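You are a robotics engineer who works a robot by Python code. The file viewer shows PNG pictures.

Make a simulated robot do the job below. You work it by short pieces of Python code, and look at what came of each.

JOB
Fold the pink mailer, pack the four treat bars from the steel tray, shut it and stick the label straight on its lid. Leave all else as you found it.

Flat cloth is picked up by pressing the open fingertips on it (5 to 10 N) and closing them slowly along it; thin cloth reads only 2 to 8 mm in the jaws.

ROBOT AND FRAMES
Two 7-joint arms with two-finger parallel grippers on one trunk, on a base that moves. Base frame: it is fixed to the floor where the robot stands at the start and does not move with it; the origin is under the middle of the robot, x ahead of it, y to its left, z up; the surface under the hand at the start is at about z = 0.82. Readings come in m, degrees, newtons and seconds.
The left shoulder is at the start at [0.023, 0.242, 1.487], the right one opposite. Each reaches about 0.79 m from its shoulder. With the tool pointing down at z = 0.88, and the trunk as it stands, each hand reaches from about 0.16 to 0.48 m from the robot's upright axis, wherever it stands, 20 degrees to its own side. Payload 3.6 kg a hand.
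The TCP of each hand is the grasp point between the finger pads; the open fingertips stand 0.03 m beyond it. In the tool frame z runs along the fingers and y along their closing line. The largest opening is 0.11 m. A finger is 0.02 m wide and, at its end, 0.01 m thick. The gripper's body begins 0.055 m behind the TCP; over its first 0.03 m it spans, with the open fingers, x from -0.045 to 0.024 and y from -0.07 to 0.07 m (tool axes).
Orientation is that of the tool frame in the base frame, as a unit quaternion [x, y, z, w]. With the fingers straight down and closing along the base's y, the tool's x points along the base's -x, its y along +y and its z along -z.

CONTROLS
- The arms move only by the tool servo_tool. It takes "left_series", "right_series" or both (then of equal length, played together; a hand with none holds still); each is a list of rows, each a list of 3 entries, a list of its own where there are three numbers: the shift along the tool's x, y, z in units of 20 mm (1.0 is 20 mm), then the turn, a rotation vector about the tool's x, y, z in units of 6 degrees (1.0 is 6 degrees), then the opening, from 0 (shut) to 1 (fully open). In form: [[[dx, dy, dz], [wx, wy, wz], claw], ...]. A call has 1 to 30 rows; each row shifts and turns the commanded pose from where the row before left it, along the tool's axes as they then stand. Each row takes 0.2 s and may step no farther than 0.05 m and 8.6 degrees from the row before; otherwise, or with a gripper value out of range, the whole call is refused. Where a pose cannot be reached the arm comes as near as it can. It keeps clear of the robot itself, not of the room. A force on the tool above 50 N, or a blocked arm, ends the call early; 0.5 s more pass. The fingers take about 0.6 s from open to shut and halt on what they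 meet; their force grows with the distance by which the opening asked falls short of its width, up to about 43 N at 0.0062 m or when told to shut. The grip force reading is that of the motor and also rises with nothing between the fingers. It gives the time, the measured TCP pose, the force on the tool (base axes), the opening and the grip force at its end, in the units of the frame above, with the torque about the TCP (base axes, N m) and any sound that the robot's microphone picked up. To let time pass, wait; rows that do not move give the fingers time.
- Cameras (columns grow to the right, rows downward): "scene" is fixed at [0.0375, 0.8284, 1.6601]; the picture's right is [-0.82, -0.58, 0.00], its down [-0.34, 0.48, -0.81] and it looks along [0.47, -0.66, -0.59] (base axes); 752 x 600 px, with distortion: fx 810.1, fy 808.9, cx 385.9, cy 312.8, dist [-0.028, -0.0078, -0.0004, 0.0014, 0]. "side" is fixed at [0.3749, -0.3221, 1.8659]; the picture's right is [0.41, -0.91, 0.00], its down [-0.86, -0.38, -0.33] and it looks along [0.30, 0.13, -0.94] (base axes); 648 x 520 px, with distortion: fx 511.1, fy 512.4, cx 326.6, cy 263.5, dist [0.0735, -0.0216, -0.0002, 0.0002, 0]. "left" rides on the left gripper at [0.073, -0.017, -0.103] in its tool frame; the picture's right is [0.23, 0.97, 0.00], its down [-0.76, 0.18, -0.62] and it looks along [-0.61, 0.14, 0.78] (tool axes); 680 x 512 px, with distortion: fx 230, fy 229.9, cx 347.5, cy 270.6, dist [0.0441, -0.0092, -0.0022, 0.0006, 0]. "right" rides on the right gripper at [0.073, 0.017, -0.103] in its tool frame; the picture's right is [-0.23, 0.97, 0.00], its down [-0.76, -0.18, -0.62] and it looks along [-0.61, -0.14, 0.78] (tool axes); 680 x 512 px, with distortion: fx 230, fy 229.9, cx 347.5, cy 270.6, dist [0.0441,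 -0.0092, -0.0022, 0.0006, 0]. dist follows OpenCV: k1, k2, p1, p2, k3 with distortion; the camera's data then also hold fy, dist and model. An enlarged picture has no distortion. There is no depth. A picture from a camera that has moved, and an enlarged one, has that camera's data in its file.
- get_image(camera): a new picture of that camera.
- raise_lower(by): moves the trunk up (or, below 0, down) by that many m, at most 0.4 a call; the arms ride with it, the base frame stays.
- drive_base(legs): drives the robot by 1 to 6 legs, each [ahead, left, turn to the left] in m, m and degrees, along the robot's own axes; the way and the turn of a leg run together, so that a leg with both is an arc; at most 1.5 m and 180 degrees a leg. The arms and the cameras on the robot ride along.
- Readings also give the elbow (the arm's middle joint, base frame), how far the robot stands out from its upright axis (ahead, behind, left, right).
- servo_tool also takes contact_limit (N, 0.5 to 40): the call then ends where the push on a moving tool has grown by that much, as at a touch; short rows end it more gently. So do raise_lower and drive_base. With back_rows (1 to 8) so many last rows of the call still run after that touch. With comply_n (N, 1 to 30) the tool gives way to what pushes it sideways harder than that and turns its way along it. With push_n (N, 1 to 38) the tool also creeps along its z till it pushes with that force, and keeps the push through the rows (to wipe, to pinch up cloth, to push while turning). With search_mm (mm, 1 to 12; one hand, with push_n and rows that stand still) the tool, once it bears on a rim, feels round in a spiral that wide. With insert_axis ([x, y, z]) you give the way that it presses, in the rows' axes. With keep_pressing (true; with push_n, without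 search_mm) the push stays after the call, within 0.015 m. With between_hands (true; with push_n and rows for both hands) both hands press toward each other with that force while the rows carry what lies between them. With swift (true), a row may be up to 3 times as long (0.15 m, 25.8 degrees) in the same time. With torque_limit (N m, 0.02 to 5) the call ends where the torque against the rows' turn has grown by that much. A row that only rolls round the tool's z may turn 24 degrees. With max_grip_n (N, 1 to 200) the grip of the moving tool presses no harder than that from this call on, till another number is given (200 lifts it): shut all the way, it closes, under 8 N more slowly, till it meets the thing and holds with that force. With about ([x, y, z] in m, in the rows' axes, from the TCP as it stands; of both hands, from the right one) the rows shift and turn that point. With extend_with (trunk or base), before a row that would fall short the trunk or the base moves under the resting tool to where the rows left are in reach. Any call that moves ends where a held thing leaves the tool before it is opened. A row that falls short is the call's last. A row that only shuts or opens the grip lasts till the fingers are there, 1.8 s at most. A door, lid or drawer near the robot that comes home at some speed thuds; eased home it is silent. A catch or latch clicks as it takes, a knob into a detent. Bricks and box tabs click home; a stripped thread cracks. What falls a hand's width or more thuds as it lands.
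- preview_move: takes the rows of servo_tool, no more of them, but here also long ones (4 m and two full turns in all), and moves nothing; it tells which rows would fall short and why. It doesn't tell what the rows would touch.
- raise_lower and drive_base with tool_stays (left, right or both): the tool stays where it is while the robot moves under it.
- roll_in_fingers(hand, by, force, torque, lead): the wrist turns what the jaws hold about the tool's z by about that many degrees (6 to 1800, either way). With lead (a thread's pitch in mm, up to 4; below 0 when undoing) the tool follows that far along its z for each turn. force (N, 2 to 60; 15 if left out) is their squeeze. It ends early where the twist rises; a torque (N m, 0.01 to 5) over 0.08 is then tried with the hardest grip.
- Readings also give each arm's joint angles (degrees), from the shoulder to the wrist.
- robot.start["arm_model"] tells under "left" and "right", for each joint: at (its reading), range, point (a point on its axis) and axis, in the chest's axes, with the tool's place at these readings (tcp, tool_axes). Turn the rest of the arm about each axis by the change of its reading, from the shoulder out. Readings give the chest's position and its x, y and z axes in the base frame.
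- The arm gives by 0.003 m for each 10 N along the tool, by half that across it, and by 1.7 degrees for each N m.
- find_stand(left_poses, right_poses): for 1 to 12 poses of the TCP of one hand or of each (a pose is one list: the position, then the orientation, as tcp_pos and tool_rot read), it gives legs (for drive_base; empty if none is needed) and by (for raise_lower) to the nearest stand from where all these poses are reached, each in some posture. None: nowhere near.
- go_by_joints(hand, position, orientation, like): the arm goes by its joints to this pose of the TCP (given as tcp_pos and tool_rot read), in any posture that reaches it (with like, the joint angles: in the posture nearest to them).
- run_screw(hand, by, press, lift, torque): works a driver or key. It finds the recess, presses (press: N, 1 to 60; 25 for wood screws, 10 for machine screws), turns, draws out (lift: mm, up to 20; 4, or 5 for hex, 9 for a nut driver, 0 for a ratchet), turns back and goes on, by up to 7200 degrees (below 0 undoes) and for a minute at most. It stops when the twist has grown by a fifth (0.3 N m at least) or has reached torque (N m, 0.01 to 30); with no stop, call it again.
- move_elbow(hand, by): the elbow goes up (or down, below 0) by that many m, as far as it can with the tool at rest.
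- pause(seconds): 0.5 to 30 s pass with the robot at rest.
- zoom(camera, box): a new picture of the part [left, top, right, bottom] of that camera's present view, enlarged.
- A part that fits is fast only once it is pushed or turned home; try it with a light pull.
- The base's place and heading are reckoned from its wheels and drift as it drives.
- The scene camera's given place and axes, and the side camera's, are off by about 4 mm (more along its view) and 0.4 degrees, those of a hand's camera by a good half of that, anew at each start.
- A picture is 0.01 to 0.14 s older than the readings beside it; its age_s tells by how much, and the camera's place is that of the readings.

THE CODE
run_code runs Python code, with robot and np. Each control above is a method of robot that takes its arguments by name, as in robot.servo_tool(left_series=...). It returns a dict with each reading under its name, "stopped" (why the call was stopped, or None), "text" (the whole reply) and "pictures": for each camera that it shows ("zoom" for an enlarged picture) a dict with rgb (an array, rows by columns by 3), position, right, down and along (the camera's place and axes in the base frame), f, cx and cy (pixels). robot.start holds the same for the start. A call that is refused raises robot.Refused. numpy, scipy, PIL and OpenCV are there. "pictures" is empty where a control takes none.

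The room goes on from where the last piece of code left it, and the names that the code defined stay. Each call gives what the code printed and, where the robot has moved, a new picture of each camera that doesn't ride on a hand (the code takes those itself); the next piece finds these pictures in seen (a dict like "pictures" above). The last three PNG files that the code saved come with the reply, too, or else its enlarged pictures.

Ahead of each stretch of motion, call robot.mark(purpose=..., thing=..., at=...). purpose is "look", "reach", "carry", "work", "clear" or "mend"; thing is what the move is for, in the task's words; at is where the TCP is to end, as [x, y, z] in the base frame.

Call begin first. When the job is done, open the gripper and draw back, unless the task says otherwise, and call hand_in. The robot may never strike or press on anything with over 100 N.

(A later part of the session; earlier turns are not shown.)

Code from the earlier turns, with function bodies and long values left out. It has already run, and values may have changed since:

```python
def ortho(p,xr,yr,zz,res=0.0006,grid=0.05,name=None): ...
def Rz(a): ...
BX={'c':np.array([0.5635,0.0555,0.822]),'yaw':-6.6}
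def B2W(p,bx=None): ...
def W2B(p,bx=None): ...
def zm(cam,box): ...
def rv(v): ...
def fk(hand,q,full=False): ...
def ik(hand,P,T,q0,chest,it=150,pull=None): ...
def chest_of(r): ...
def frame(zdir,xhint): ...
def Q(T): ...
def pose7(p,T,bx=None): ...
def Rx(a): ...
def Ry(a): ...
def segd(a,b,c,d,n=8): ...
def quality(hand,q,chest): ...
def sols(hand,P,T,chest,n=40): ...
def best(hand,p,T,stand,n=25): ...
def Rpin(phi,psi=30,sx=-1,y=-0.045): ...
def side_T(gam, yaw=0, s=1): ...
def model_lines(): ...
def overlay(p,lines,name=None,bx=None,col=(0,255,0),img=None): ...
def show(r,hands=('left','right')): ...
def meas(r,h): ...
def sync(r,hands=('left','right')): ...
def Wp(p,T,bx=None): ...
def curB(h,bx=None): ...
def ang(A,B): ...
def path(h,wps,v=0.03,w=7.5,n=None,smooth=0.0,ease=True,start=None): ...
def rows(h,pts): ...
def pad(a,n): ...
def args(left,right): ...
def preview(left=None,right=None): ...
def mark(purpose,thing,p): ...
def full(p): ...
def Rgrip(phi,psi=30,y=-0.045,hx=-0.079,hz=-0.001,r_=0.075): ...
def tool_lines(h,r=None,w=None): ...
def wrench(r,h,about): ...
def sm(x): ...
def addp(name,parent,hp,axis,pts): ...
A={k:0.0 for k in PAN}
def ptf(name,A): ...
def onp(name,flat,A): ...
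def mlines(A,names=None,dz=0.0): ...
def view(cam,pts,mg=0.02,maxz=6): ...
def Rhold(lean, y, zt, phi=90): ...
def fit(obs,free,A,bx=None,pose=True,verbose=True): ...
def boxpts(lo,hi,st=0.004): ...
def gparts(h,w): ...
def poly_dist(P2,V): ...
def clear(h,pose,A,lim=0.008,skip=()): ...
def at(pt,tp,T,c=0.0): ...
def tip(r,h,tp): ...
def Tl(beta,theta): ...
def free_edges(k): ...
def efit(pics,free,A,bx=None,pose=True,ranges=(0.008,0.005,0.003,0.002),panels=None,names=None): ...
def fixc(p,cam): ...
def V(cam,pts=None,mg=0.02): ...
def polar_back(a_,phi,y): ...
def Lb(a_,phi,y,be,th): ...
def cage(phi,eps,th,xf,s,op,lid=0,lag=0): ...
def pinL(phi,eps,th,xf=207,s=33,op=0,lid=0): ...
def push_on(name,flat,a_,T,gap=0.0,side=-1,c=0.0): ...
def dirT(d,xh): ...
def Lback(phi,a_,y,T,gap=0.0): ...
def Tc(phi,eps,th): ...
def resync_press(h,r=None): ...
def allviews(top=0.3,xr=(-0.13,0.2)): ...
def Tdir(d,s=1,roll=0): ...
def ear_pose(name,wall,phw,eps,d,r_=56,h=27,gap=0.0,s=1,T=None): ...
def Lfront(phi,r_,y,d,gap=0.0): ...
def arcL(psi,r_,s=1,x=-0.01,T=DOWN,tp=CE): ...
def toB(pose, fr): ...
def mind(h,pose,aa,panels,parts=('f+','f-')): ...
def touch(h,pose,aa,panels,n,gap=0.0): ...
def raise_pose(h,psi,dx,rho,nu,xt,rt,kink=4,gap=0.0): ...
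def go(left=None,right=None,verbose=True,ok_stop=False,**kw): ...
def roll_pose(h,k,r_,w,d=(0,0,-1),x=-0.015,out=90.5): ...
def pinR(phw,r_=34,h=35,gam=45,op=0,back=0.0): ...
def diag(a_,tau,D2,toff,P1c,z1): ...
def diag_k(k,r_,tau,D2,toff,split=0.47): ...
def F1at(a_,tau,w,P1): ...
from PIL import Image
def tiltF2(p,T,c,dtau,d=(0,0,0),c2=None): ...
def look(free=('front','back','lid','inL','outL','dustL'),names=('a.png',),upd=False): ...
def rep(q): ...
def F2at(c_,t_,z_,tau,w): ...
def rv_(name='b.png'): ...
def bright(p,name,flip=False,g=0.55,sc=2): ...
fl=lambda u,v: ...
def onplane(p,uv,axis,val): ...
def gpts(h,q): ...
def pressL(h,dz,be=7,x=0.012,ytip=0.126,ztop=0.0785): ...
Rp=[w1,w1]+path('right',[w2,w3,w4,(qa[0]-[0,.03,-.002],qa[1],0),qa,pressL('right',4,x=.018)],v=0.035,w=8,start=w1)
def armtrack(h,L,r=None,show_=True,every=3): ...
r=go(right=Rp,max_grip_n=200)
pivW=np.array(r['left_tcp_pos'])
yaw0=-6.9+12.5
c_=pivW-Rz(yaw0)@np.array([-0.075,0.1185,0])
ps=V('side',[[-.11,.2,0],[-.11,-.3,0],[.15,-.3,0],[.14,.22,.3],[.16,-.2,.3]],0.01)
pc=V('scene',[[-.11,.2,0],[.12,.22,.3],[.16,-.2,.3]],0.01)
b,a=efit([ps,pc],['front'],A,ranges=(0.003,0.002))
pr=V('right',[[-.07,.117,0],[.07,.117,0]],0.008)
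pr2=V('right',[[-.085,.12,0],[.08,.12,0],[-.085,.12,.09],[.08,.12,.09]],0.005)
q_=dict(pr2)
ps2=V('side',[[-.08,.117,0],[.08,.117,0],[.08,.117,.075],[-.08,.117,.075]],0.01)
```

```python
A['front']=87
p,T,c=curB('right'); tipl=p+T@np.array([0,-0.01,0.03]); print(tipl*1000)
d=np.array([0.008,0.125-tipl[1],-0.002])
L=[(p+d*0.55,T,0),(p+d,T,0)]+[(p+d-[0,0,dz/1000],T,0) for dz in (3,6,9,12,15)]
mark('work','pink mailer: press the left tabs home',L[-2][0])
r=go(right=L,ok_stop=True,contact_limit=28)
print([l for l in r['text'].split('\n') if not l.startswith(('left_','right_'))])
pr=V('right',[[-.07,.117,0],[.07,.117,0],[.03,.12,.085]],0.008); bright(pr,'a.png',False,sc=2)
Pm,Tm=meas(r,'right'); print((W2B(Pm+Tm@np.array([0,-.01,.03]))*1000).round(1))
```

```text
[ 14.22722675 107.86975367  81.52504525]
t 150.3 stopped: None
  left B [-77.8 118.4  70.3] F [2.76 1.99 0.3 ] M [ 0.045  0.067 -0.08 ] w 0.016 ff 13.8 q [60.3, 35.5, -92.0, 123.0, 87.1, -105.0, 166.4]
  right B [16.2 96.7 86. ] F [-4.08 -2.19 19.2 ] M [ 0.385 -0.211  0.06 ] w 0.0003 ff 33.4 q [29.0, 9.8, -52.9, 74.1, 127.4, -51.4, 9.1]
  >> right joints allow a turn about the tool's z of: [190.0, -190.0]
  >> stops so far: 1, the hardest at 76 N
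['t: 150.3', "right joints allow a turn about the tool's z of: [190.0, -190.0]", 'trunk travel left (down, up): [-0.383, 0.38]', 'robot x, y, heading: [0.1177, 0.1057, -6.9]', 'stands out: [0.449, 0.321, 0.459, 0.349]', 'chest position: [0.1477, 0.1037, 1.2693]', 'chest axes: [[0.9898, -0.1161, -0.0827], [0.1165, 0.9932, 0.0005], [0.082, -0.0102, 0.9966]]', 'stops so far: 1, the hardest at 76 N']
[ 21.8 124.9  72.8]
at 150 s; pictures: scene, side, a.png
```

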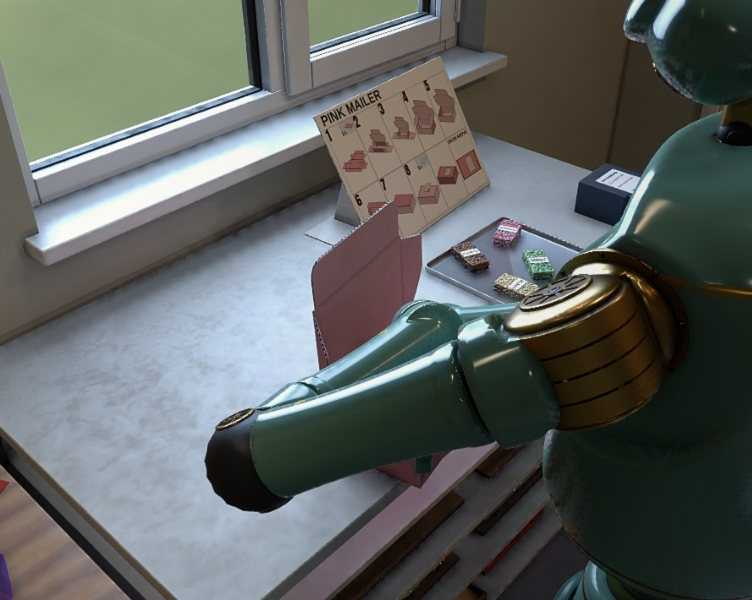

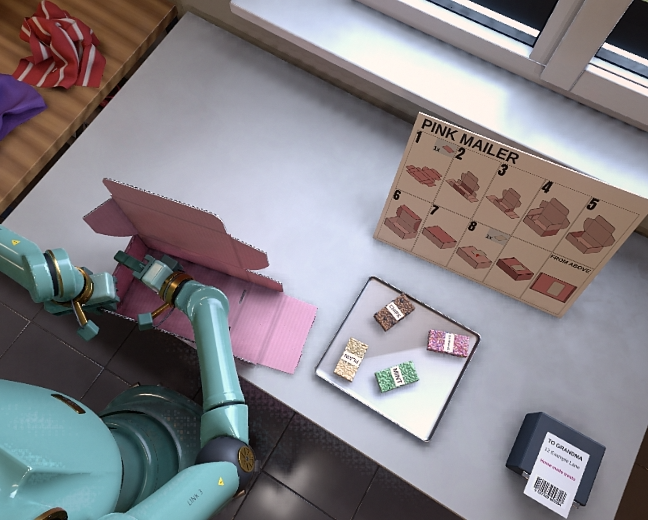

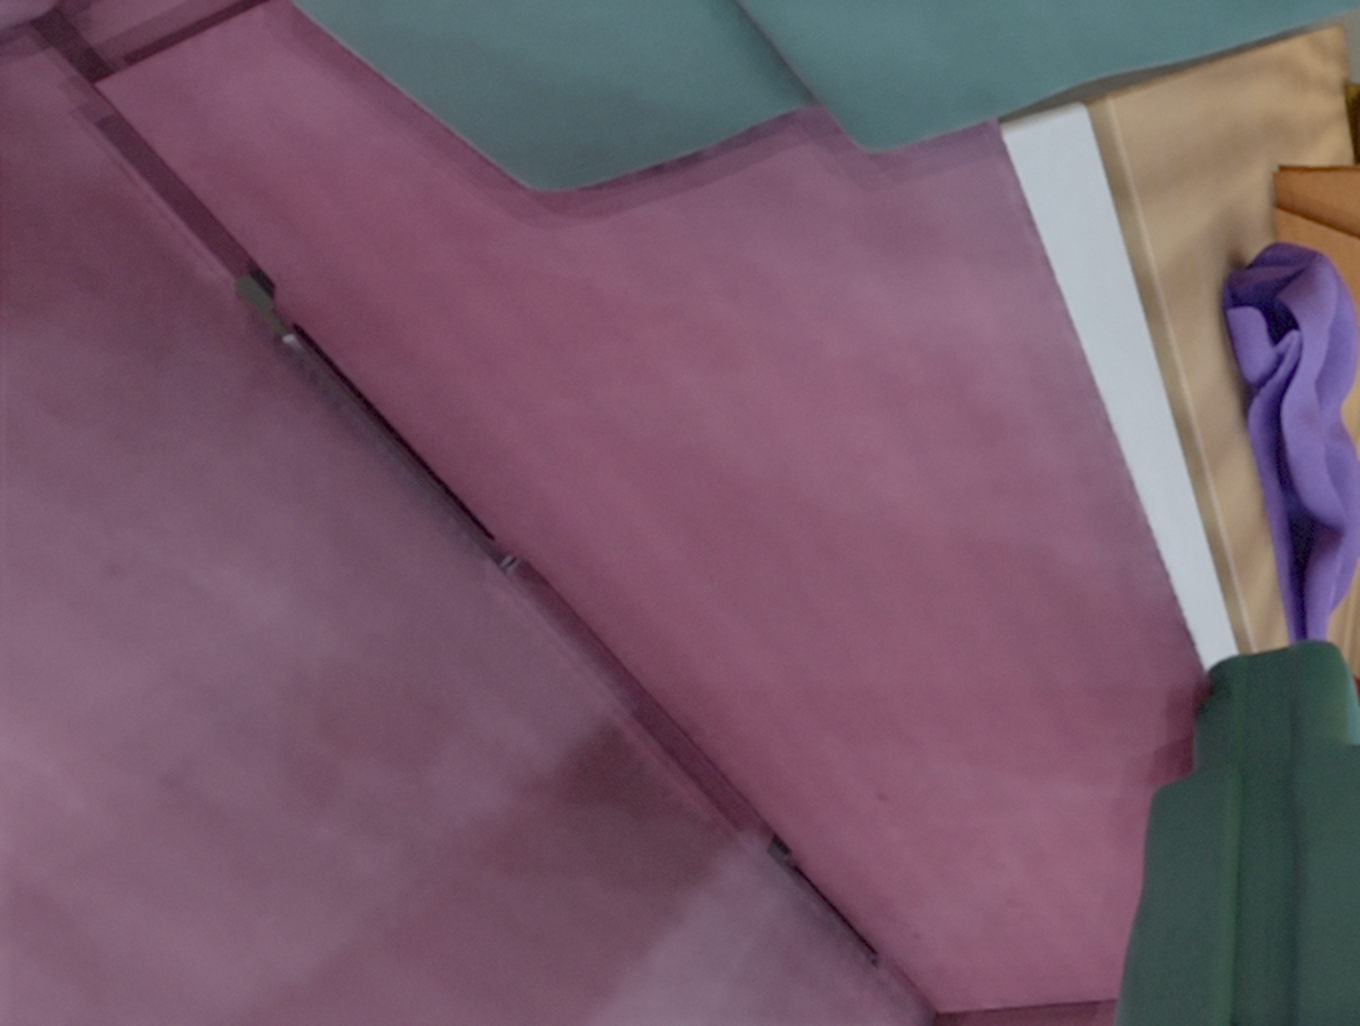

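```python
pt1=V('right',[[-.062,.117,0],[-.022,.117,0]],0.004); bright(pt1,'a.png',False,sc=2)
pt2=V('right',[[-.02,.117,.075],[.04,.117,.075]],0.01); bright(pt2,'b.png',False,sc=1.5)
ps2=V('side',[[-.08,.117,0],[.08,.117,0],[.08,.117,.075],[-.08,.117,.075]],0.0); bright(ps2,'c.png',sc=2)
print(W2B(pt1['position'])*1000)
```

```text
[-73.67624131  12.68375469 114.3       ]
at 150 s; pictures: a.png, b.png, c.png
```

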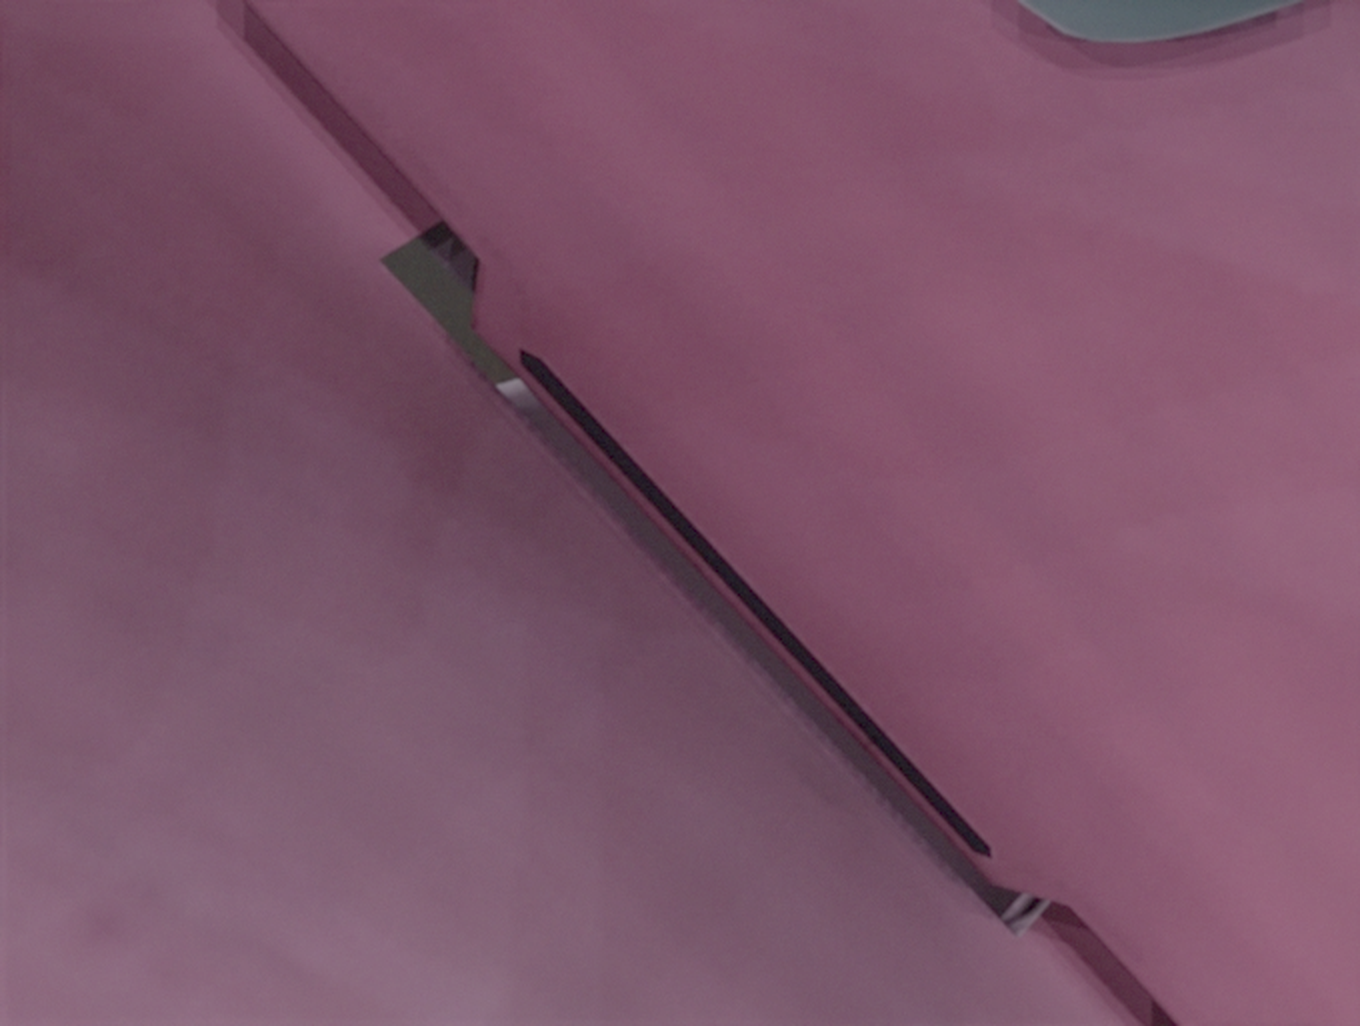

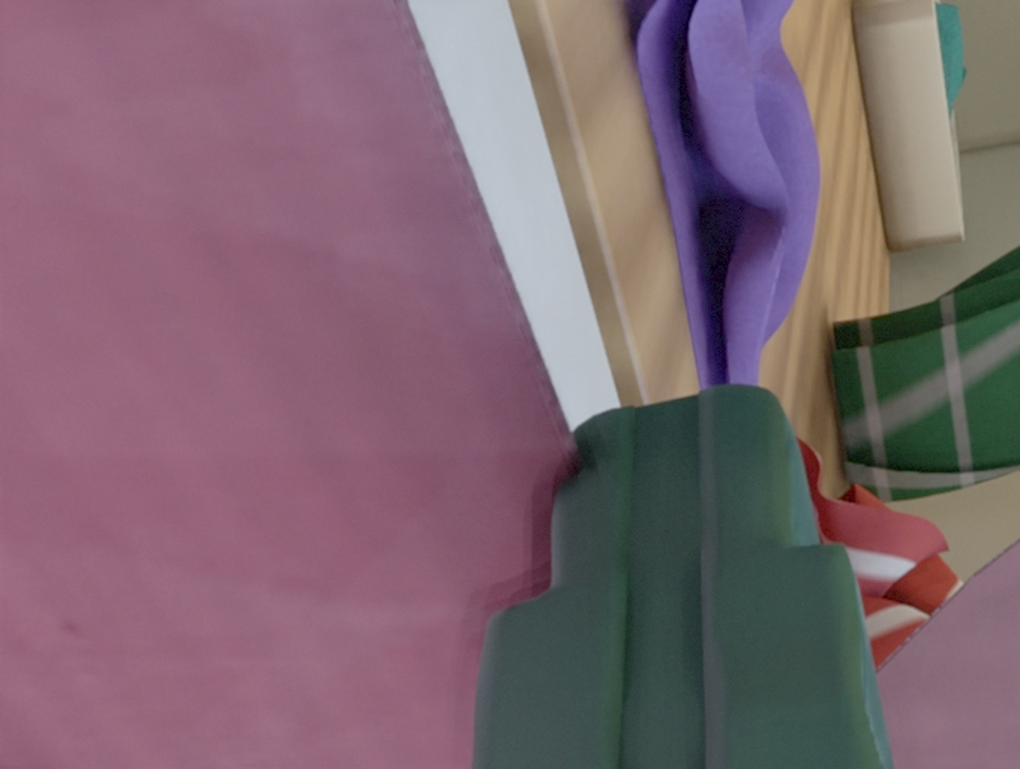

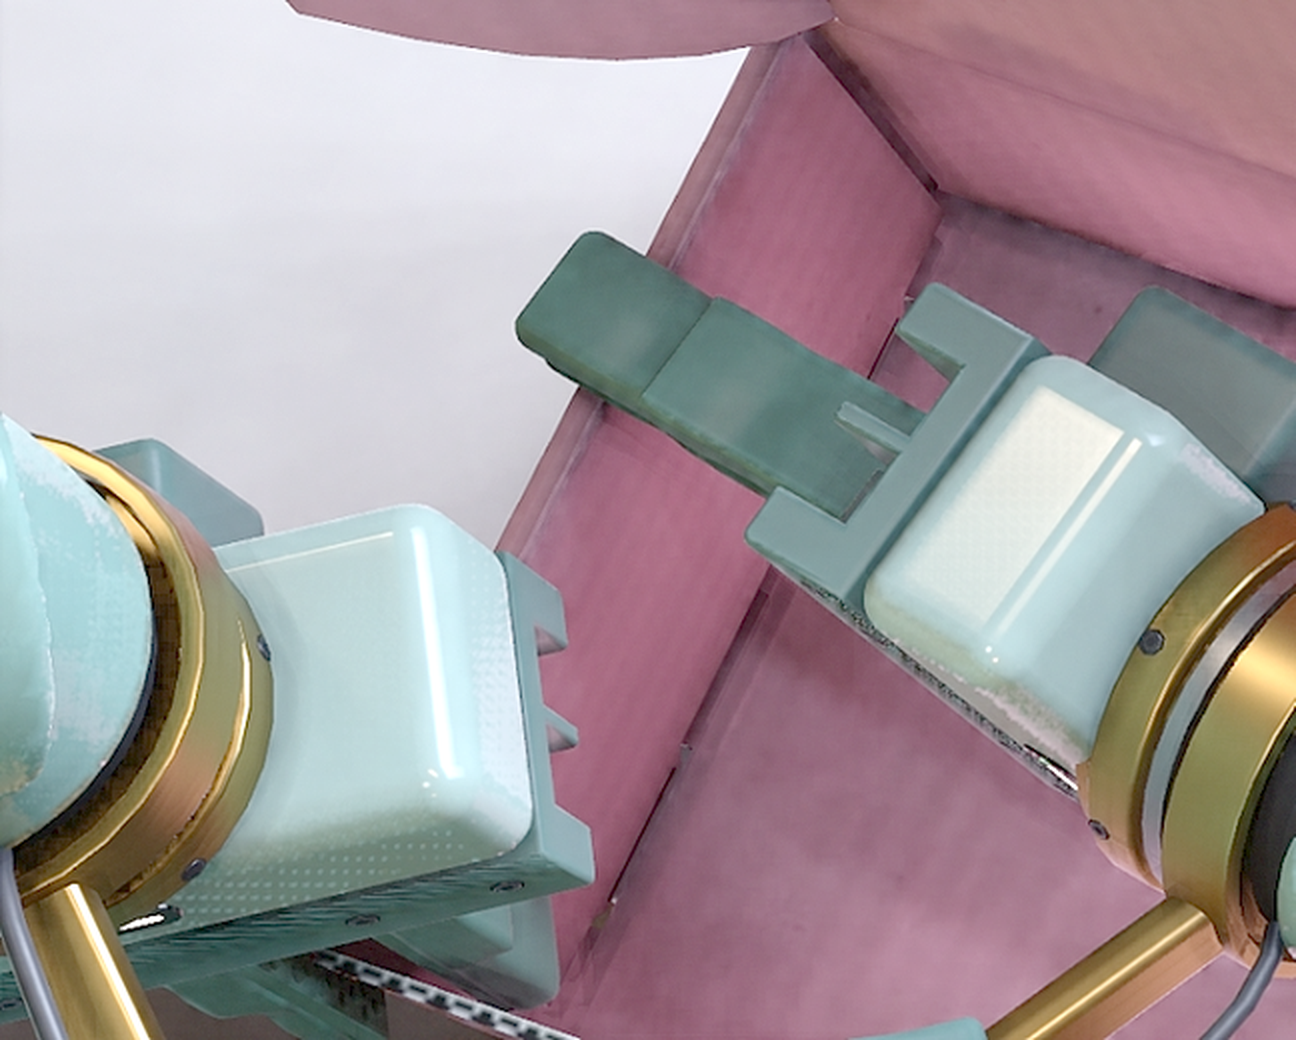

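```python
p,T,c=curB('right')
L=[(p+[0.0005*i,-0.0003*i,-0.002*i],T,0) for i in (1,2,3)]; L.append(L[-1])
r=go(right=L,ok_stop=True)
def extra(r): print([l for l in r['text'].split('\n') if not l.startswith(('left_','right_','trunk','robot x','stands','chest','t:','left joints','right joints'))])
extra(r)
pt1=V('right',[[-.062,.117,0],[-.022,.117,0]],0.004); bright(pt1,'a.png',False,sc=1.5)
Pm,Tm=meas(r,'right'); print((W2B(Pm+Tm@np.array([0,-.01,.03]))*1000).round(1))
```

```text
t 151.1 stopped: None
  left B [-78.1 118.8  70.1] F [3.9 1.1 0.2] M [ 0.087  0.083 -0.2  ] w 0.0154 ff 13.5 q [60.4, 35.4, -92.0, 122.8, 87.3, -105.2, 166.2]
  right B [17.1 97.5 84.9] F [-5.27 -2.   29.  ] M [ 0.61  -0.278  0.11 ] w 0.0003 ff 33.3 q [28.6, 9.2, -52.1, 72.8, 128.6, -52.6, 7.5]
  >> right joints allow a turn about the tool's z of: [190.0, -190.0]
  >> stops so far: 1, the hardest at 76 N
['stops so far: 1, the hardest at 76 N']
[ 22.7 125.9  72.2]
at 151 s; pictures: scene, side, a.png
```

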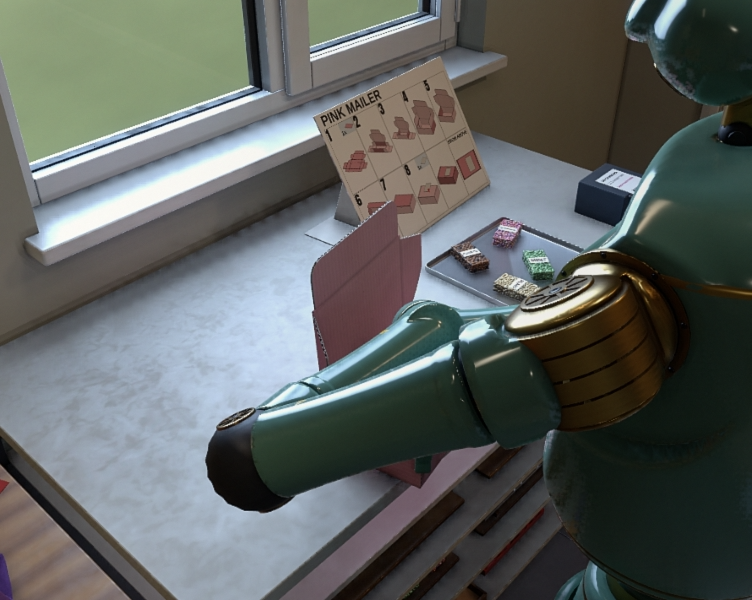

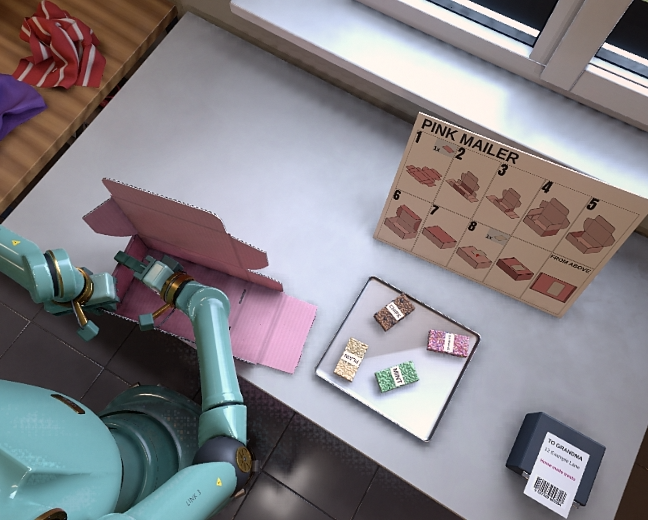

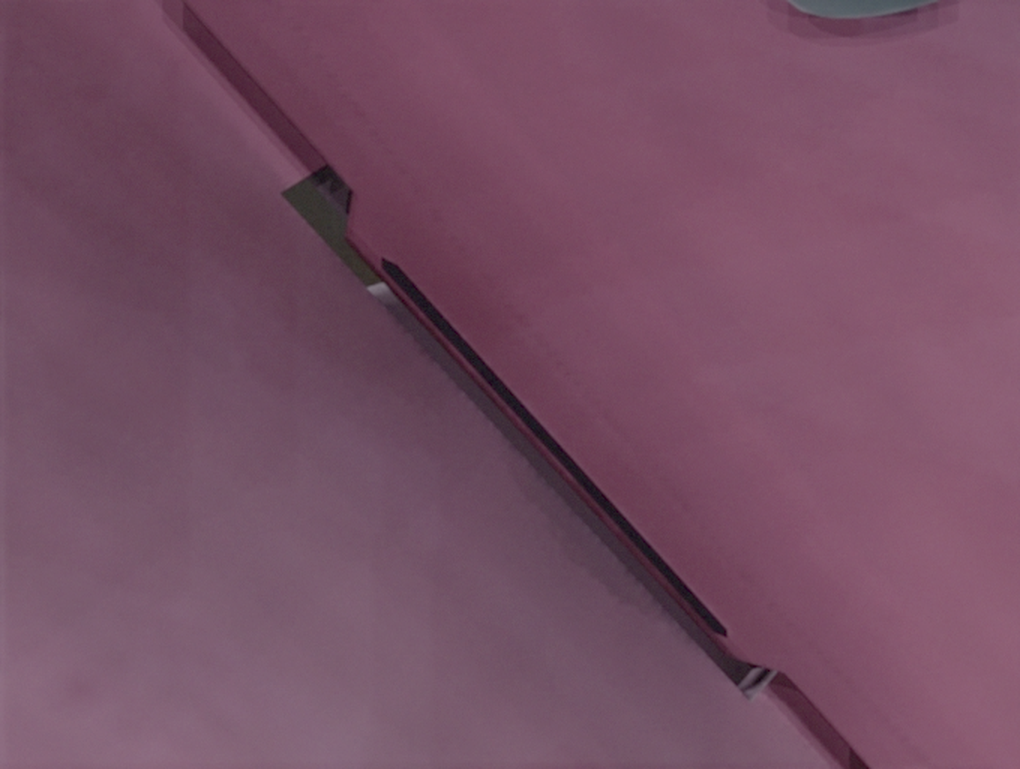

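```python
pf=V('right',[[-.075,.117,0],[.07,.117,0],[.03,.12,.085],[-.06,.12,.085]],0.004); bright(pf,'a.png',False,sc=2)
pl=V('left'); bright(pl,'b.png',sc=2,g=0.8)
print(W2B(pf['position'])*1000, W2B(pl['position'])*1000)
u=lambda x,y,s=1.5:((x+.5)/s-.5,(y+.5)/s-.5)
for nm,uv in [('slot near-left',(282,193)),('slot near-right',(750,698))]: print(nm,onplane(pt1,u(*uv),2,1.5).round(1))
for nm,uv in [('tab bl',(347,236)),('tab br',(736,658)),('wall bottom l',(353,191)),('wall bottom r',(782,672)),('bead l',(383,260)),('bead r',(726,635))]: print(nm,[onplane(pt1,u(*uv),1,y_).round(1) for y_ in (114.5,115.5,117)])
for nm,uv in [('top',(410,3)),('top',(571,432))]: print(nm,[onplane(pt2,u(*uv),1,y_).round(1) for y_ in (115.5,118,120,124)])
```

```text
[-74.06106895  11.61048507 110.2       ] [-129.95495856   62.62237686  172.5       ]
slot near-left [-59.1 112.1   1.5]
slot near-right [-26.3 112.2   1.5]
tab bl [array([-56. , 114.5,   0.3]), array([-55.9, 115.5,  -0.7]), array([-55.6, 117. ,  -2.3])]
tab br [array([-28.2, 114.5,   0.6]), array([-27.7, 115.5,  -0.4]), array([-27., 117.,  -2.])]
wall bottom l [array([-57.9, 114.5,   3. ]), array([-57.7, 115.5,   2. ]), array([-57.5, 117. ,   0.4])]
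wall bottom r [array([-26.6, 114.5,   2.9]), array([-26.1, 115.5,   1.9]), array([-25.4, 117. ,   0.3])]
bead l [array([-54.5, 114.5,   1.2]), array([-5.430e+01,  1.155e+02,  1.000e-01]), array([-54.1, 117. ,  -1.5])]
bead r [array([-29.8, 114.5,   1.4]), array([-29.4, 115.5,   0.3]), array([-28.7, 117. ,  -1.3])]
top [array([-29.9, 115.5,  78. ]), array([-28.9, 118. ,  77.1]), array([-28. , 120. ,  76.4]), array([-26.3, 124. ,  75. ])]
top [array([  6.3, 115.5,  77.7]), array([  8.2, 118. ,  76.8]), array([  9.7, 120. ,  76.1]), array([ 12.9, 124. ,  74.7])]
at 151 s; pictures: a.png, b.png
```

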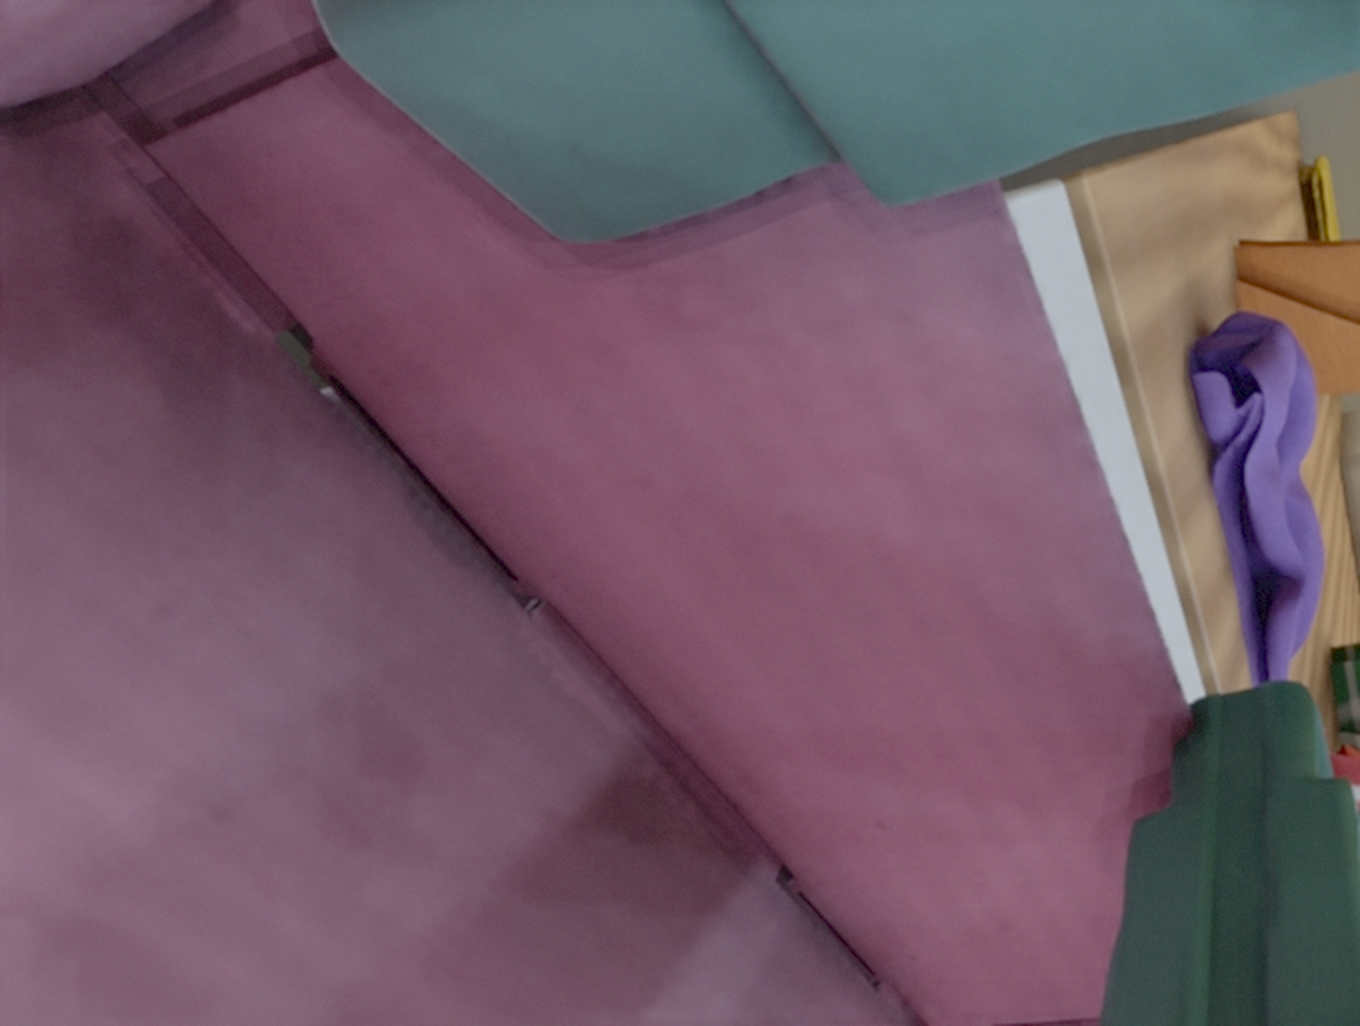

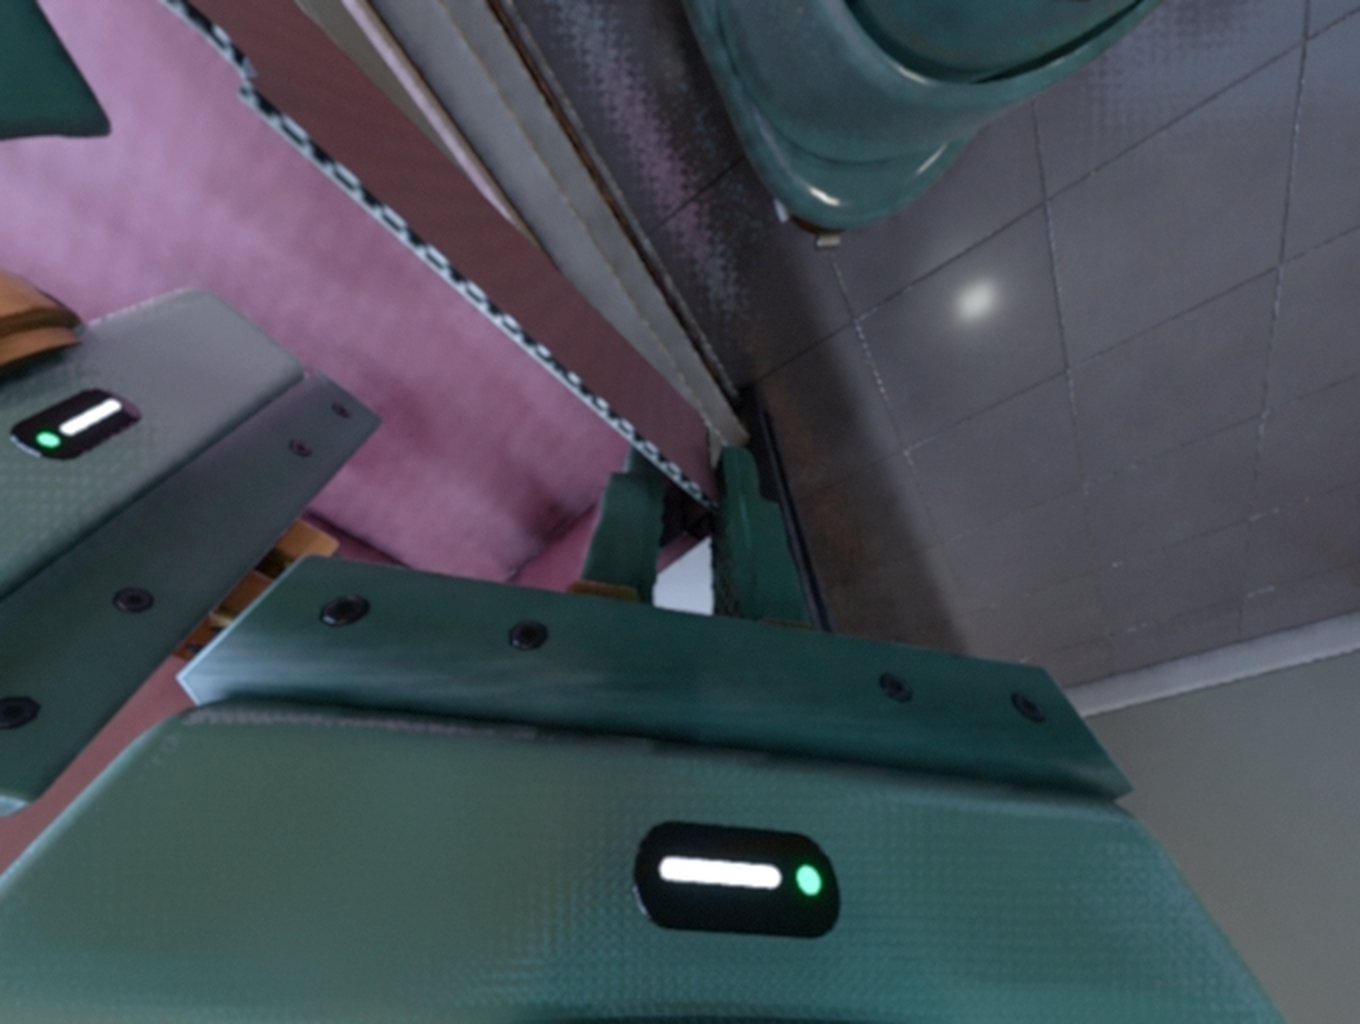

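```python
p,T,c=curB('right'); print((p+T@np.array([0,-.01,.03]))*1000)
Tn=Tdir([0,np.cos(np.radians(9)),-np.sin(np.radians(9))])
def tipat(y_,z_,T_=Tn,x_=22): return at(np.array([x_,y_,z_])/1000,[0,-.01,.03],T_,0)
L=[(p+[0,0,.008],T,0),(p+[-.002,0,.018],T,0)]
L+=path('right',[tipat(119.5,79)],start=L[-1],n=3)
L+=[tipat(119.5,z_) for z_ in (74,70,66,63,61,61)]
print(clear('right',L[-1],A,0.015)); o=armtrack('right',L,every=20)
r=go(right=L,ok_stop=True); extra(r)
pt1=V('right',[[-.062,.117,0],[-.022,.117,0]],0.004); bright(pt1,'a.png',False,sc=1.5)
pt2=V('right',[[-.02,.117,.075],[.04,.117,.075]],0.01); bright(pt2,'b.png',False,sc=1.5)
Pm,Tm=meas(r,'right'); print((W2B(Pm+Tm@np.array([0,-.01,.03]))*1000).round(1))
```

```text
[ 23.72722675 124.1         58.52504525]
{'f+/beL': np.float64(1.5), 'f+/outL': np.float64(0.0), 'f+/topL': np.float64(0.0), 'f+/inL': np.float64(0.0), 'f-/beL': np.float64(0.0), 'f-/outL': np.float64(0.4), 'f-/topL': np.float64(1.5), 'f-/inL': np.float64(0.0), 'body/back': np.float64(13.7), 'body/lid': np.float64(14.6)}
0 [ 29.  10. -53.  73. 127. -51.   9.] 0.0 elbow [-260. -236.  170.] j5 [-180. -197.  131.] j6 [-19. -89. 103.] j7 [ -9. -35.  97.]
10 [ 37.   7. -55.  61. 136. -68.  10.] 0.0 elbow [-222. -227.  190.] j5 [-142. -195.  146.] j6 [ 22. -96. 105.] j7 [ 22. -42.  97.]
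t 153.8 stopped: None
  left B [-78.  117.3  70.9] F [ 1.24  1.71 -0.4 ] M [ 0.139 -0.151  0.16 ] w 0.0151 ff 10.8 q [60.4, 35.4, -92.2, 123.2, 87.0, -105.4, 167.3]
  right B [20.9 92.  75.5] F [-0.12 -2.8   2.5 ] M [ 0.062  0.025 -0.02 ] w 0.0003 ff 33.7 q [36.3, 6.9, -54.8, 62.4, 135.1, -67.9, 10.7]
  >> right joints allow a turn about the tool's z of: [180.0, -190.0]
  >> stops so far: 1, the hardest at 76 N
['stops so far: 1, the hardest at 76 N']
[ 20.7 120.1  61. ]
at 154 s; pictures: scene, side, a.png, b.png
```

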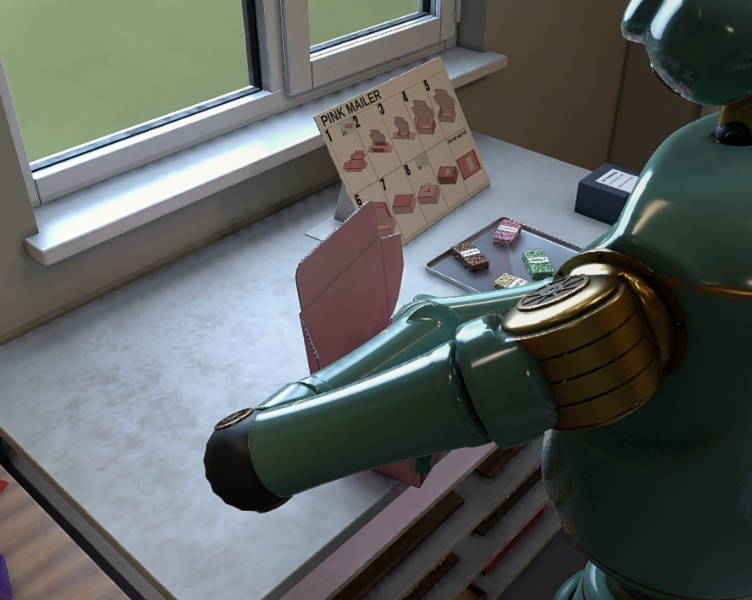

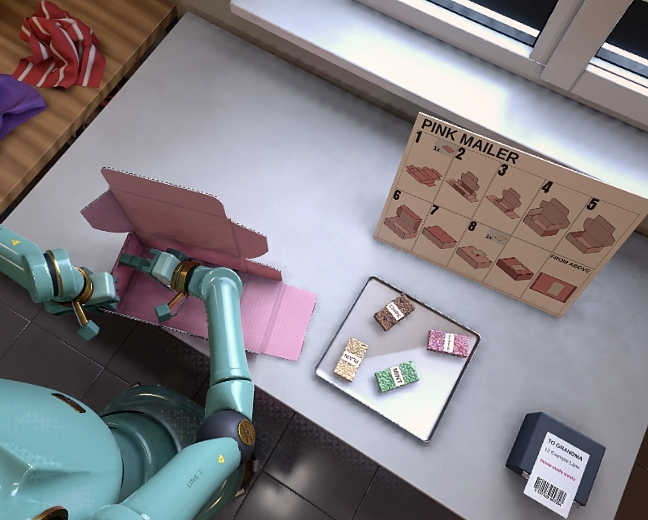

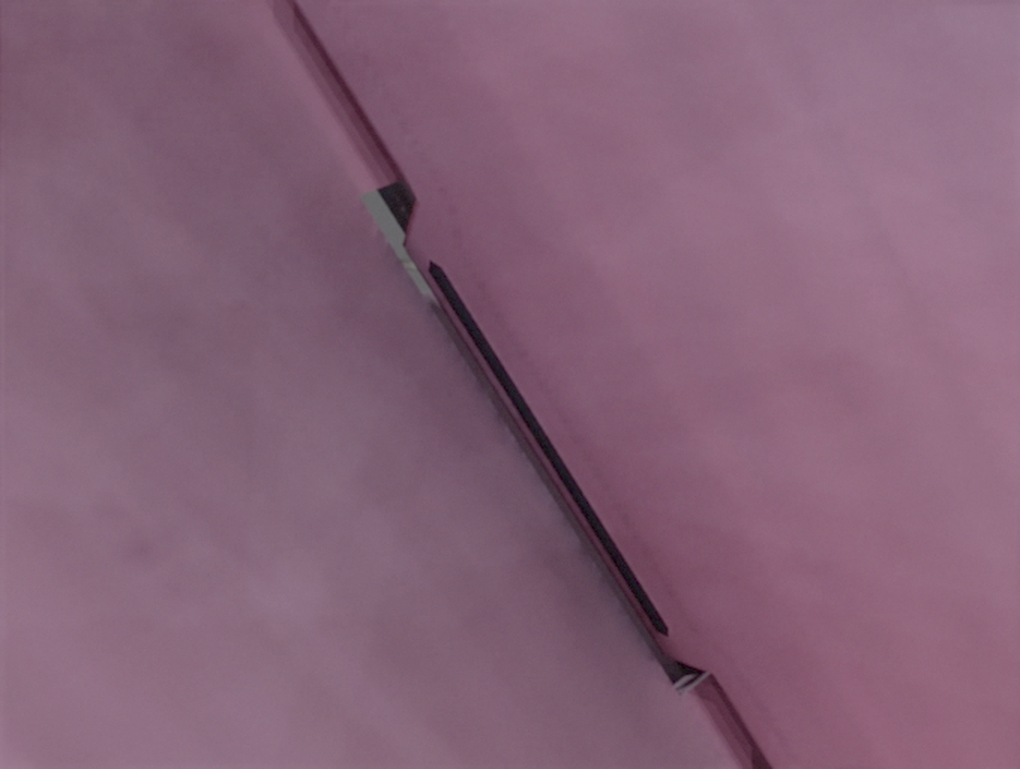

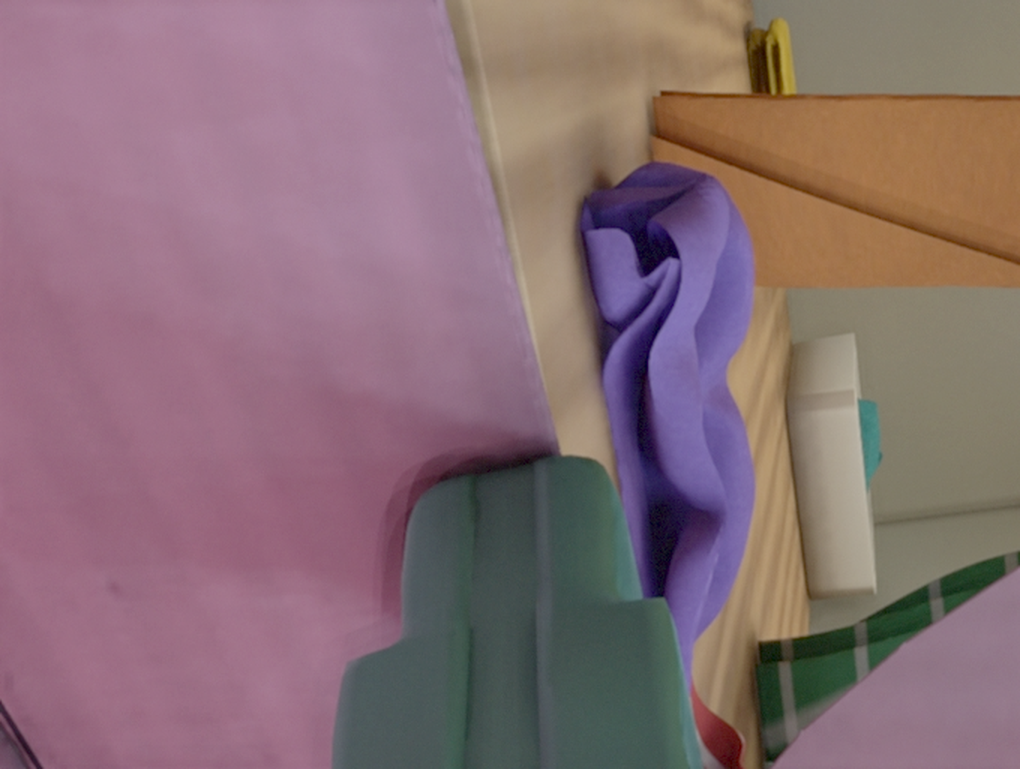

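```python
def refit(yawguess=None,piv=None,free=('back','lid','dustL'),rg=(0.015,0.01,0.006,0.004,0.002),names=('a.png',)):
    bx=dict(BX)
    if yawguess is not None:
        pv=B2W(piv); yaw0=BX['yaw']+yawguess; c_=pv-Rz(yaw0)@np.array(piv); c_[2]=0.822; bx={'c':c_,'yaw':yaw0}
    ps=V('side',[[-.11,.2,0],[-.11,-.3,0],[.15,-.3,0],[.14,.22,.3],[.16,-.2,.3]],0.01); pc=V('scene',[[-.11,.2,0],[.12,.22,.3],[.16,-.2,.3]],0.01)
    b,a=efit([ps,pc],list(free),A,bx=bx,ranges=rg,names=list(names)); BX.update(b); A.update(a); print(BX)
refit(4.5,[-.075,.118,0])
ptF=V('right',[[-.062,.117,0],[-.022,.117,0]],0.004); bright(ptF,'b.png',False,sc=2)
ptB=V('right',[[.062,.117,0],[.022,.117,0]],0.004); bright(ptB,'c.png',False,sc=2)
print(W2B(ptF['position'])*1000,ptF['f'],ptB['f'])
```

```text
shift [9.3 5.8] dyaw 3.68 {'back': 84.3, 'lid': 0.0, 'dustL': 49.8} n 431 med 0.48
{'c': array([0.52700477, 0.07763826, 0.822     ]), 'yaw': np.float64(8.146303001320296)}
[-60.85266127 -10.82458183 108.4       ] 1299.4 2689.9
at 154 s; pictures: a.png, b.png, c.png
```

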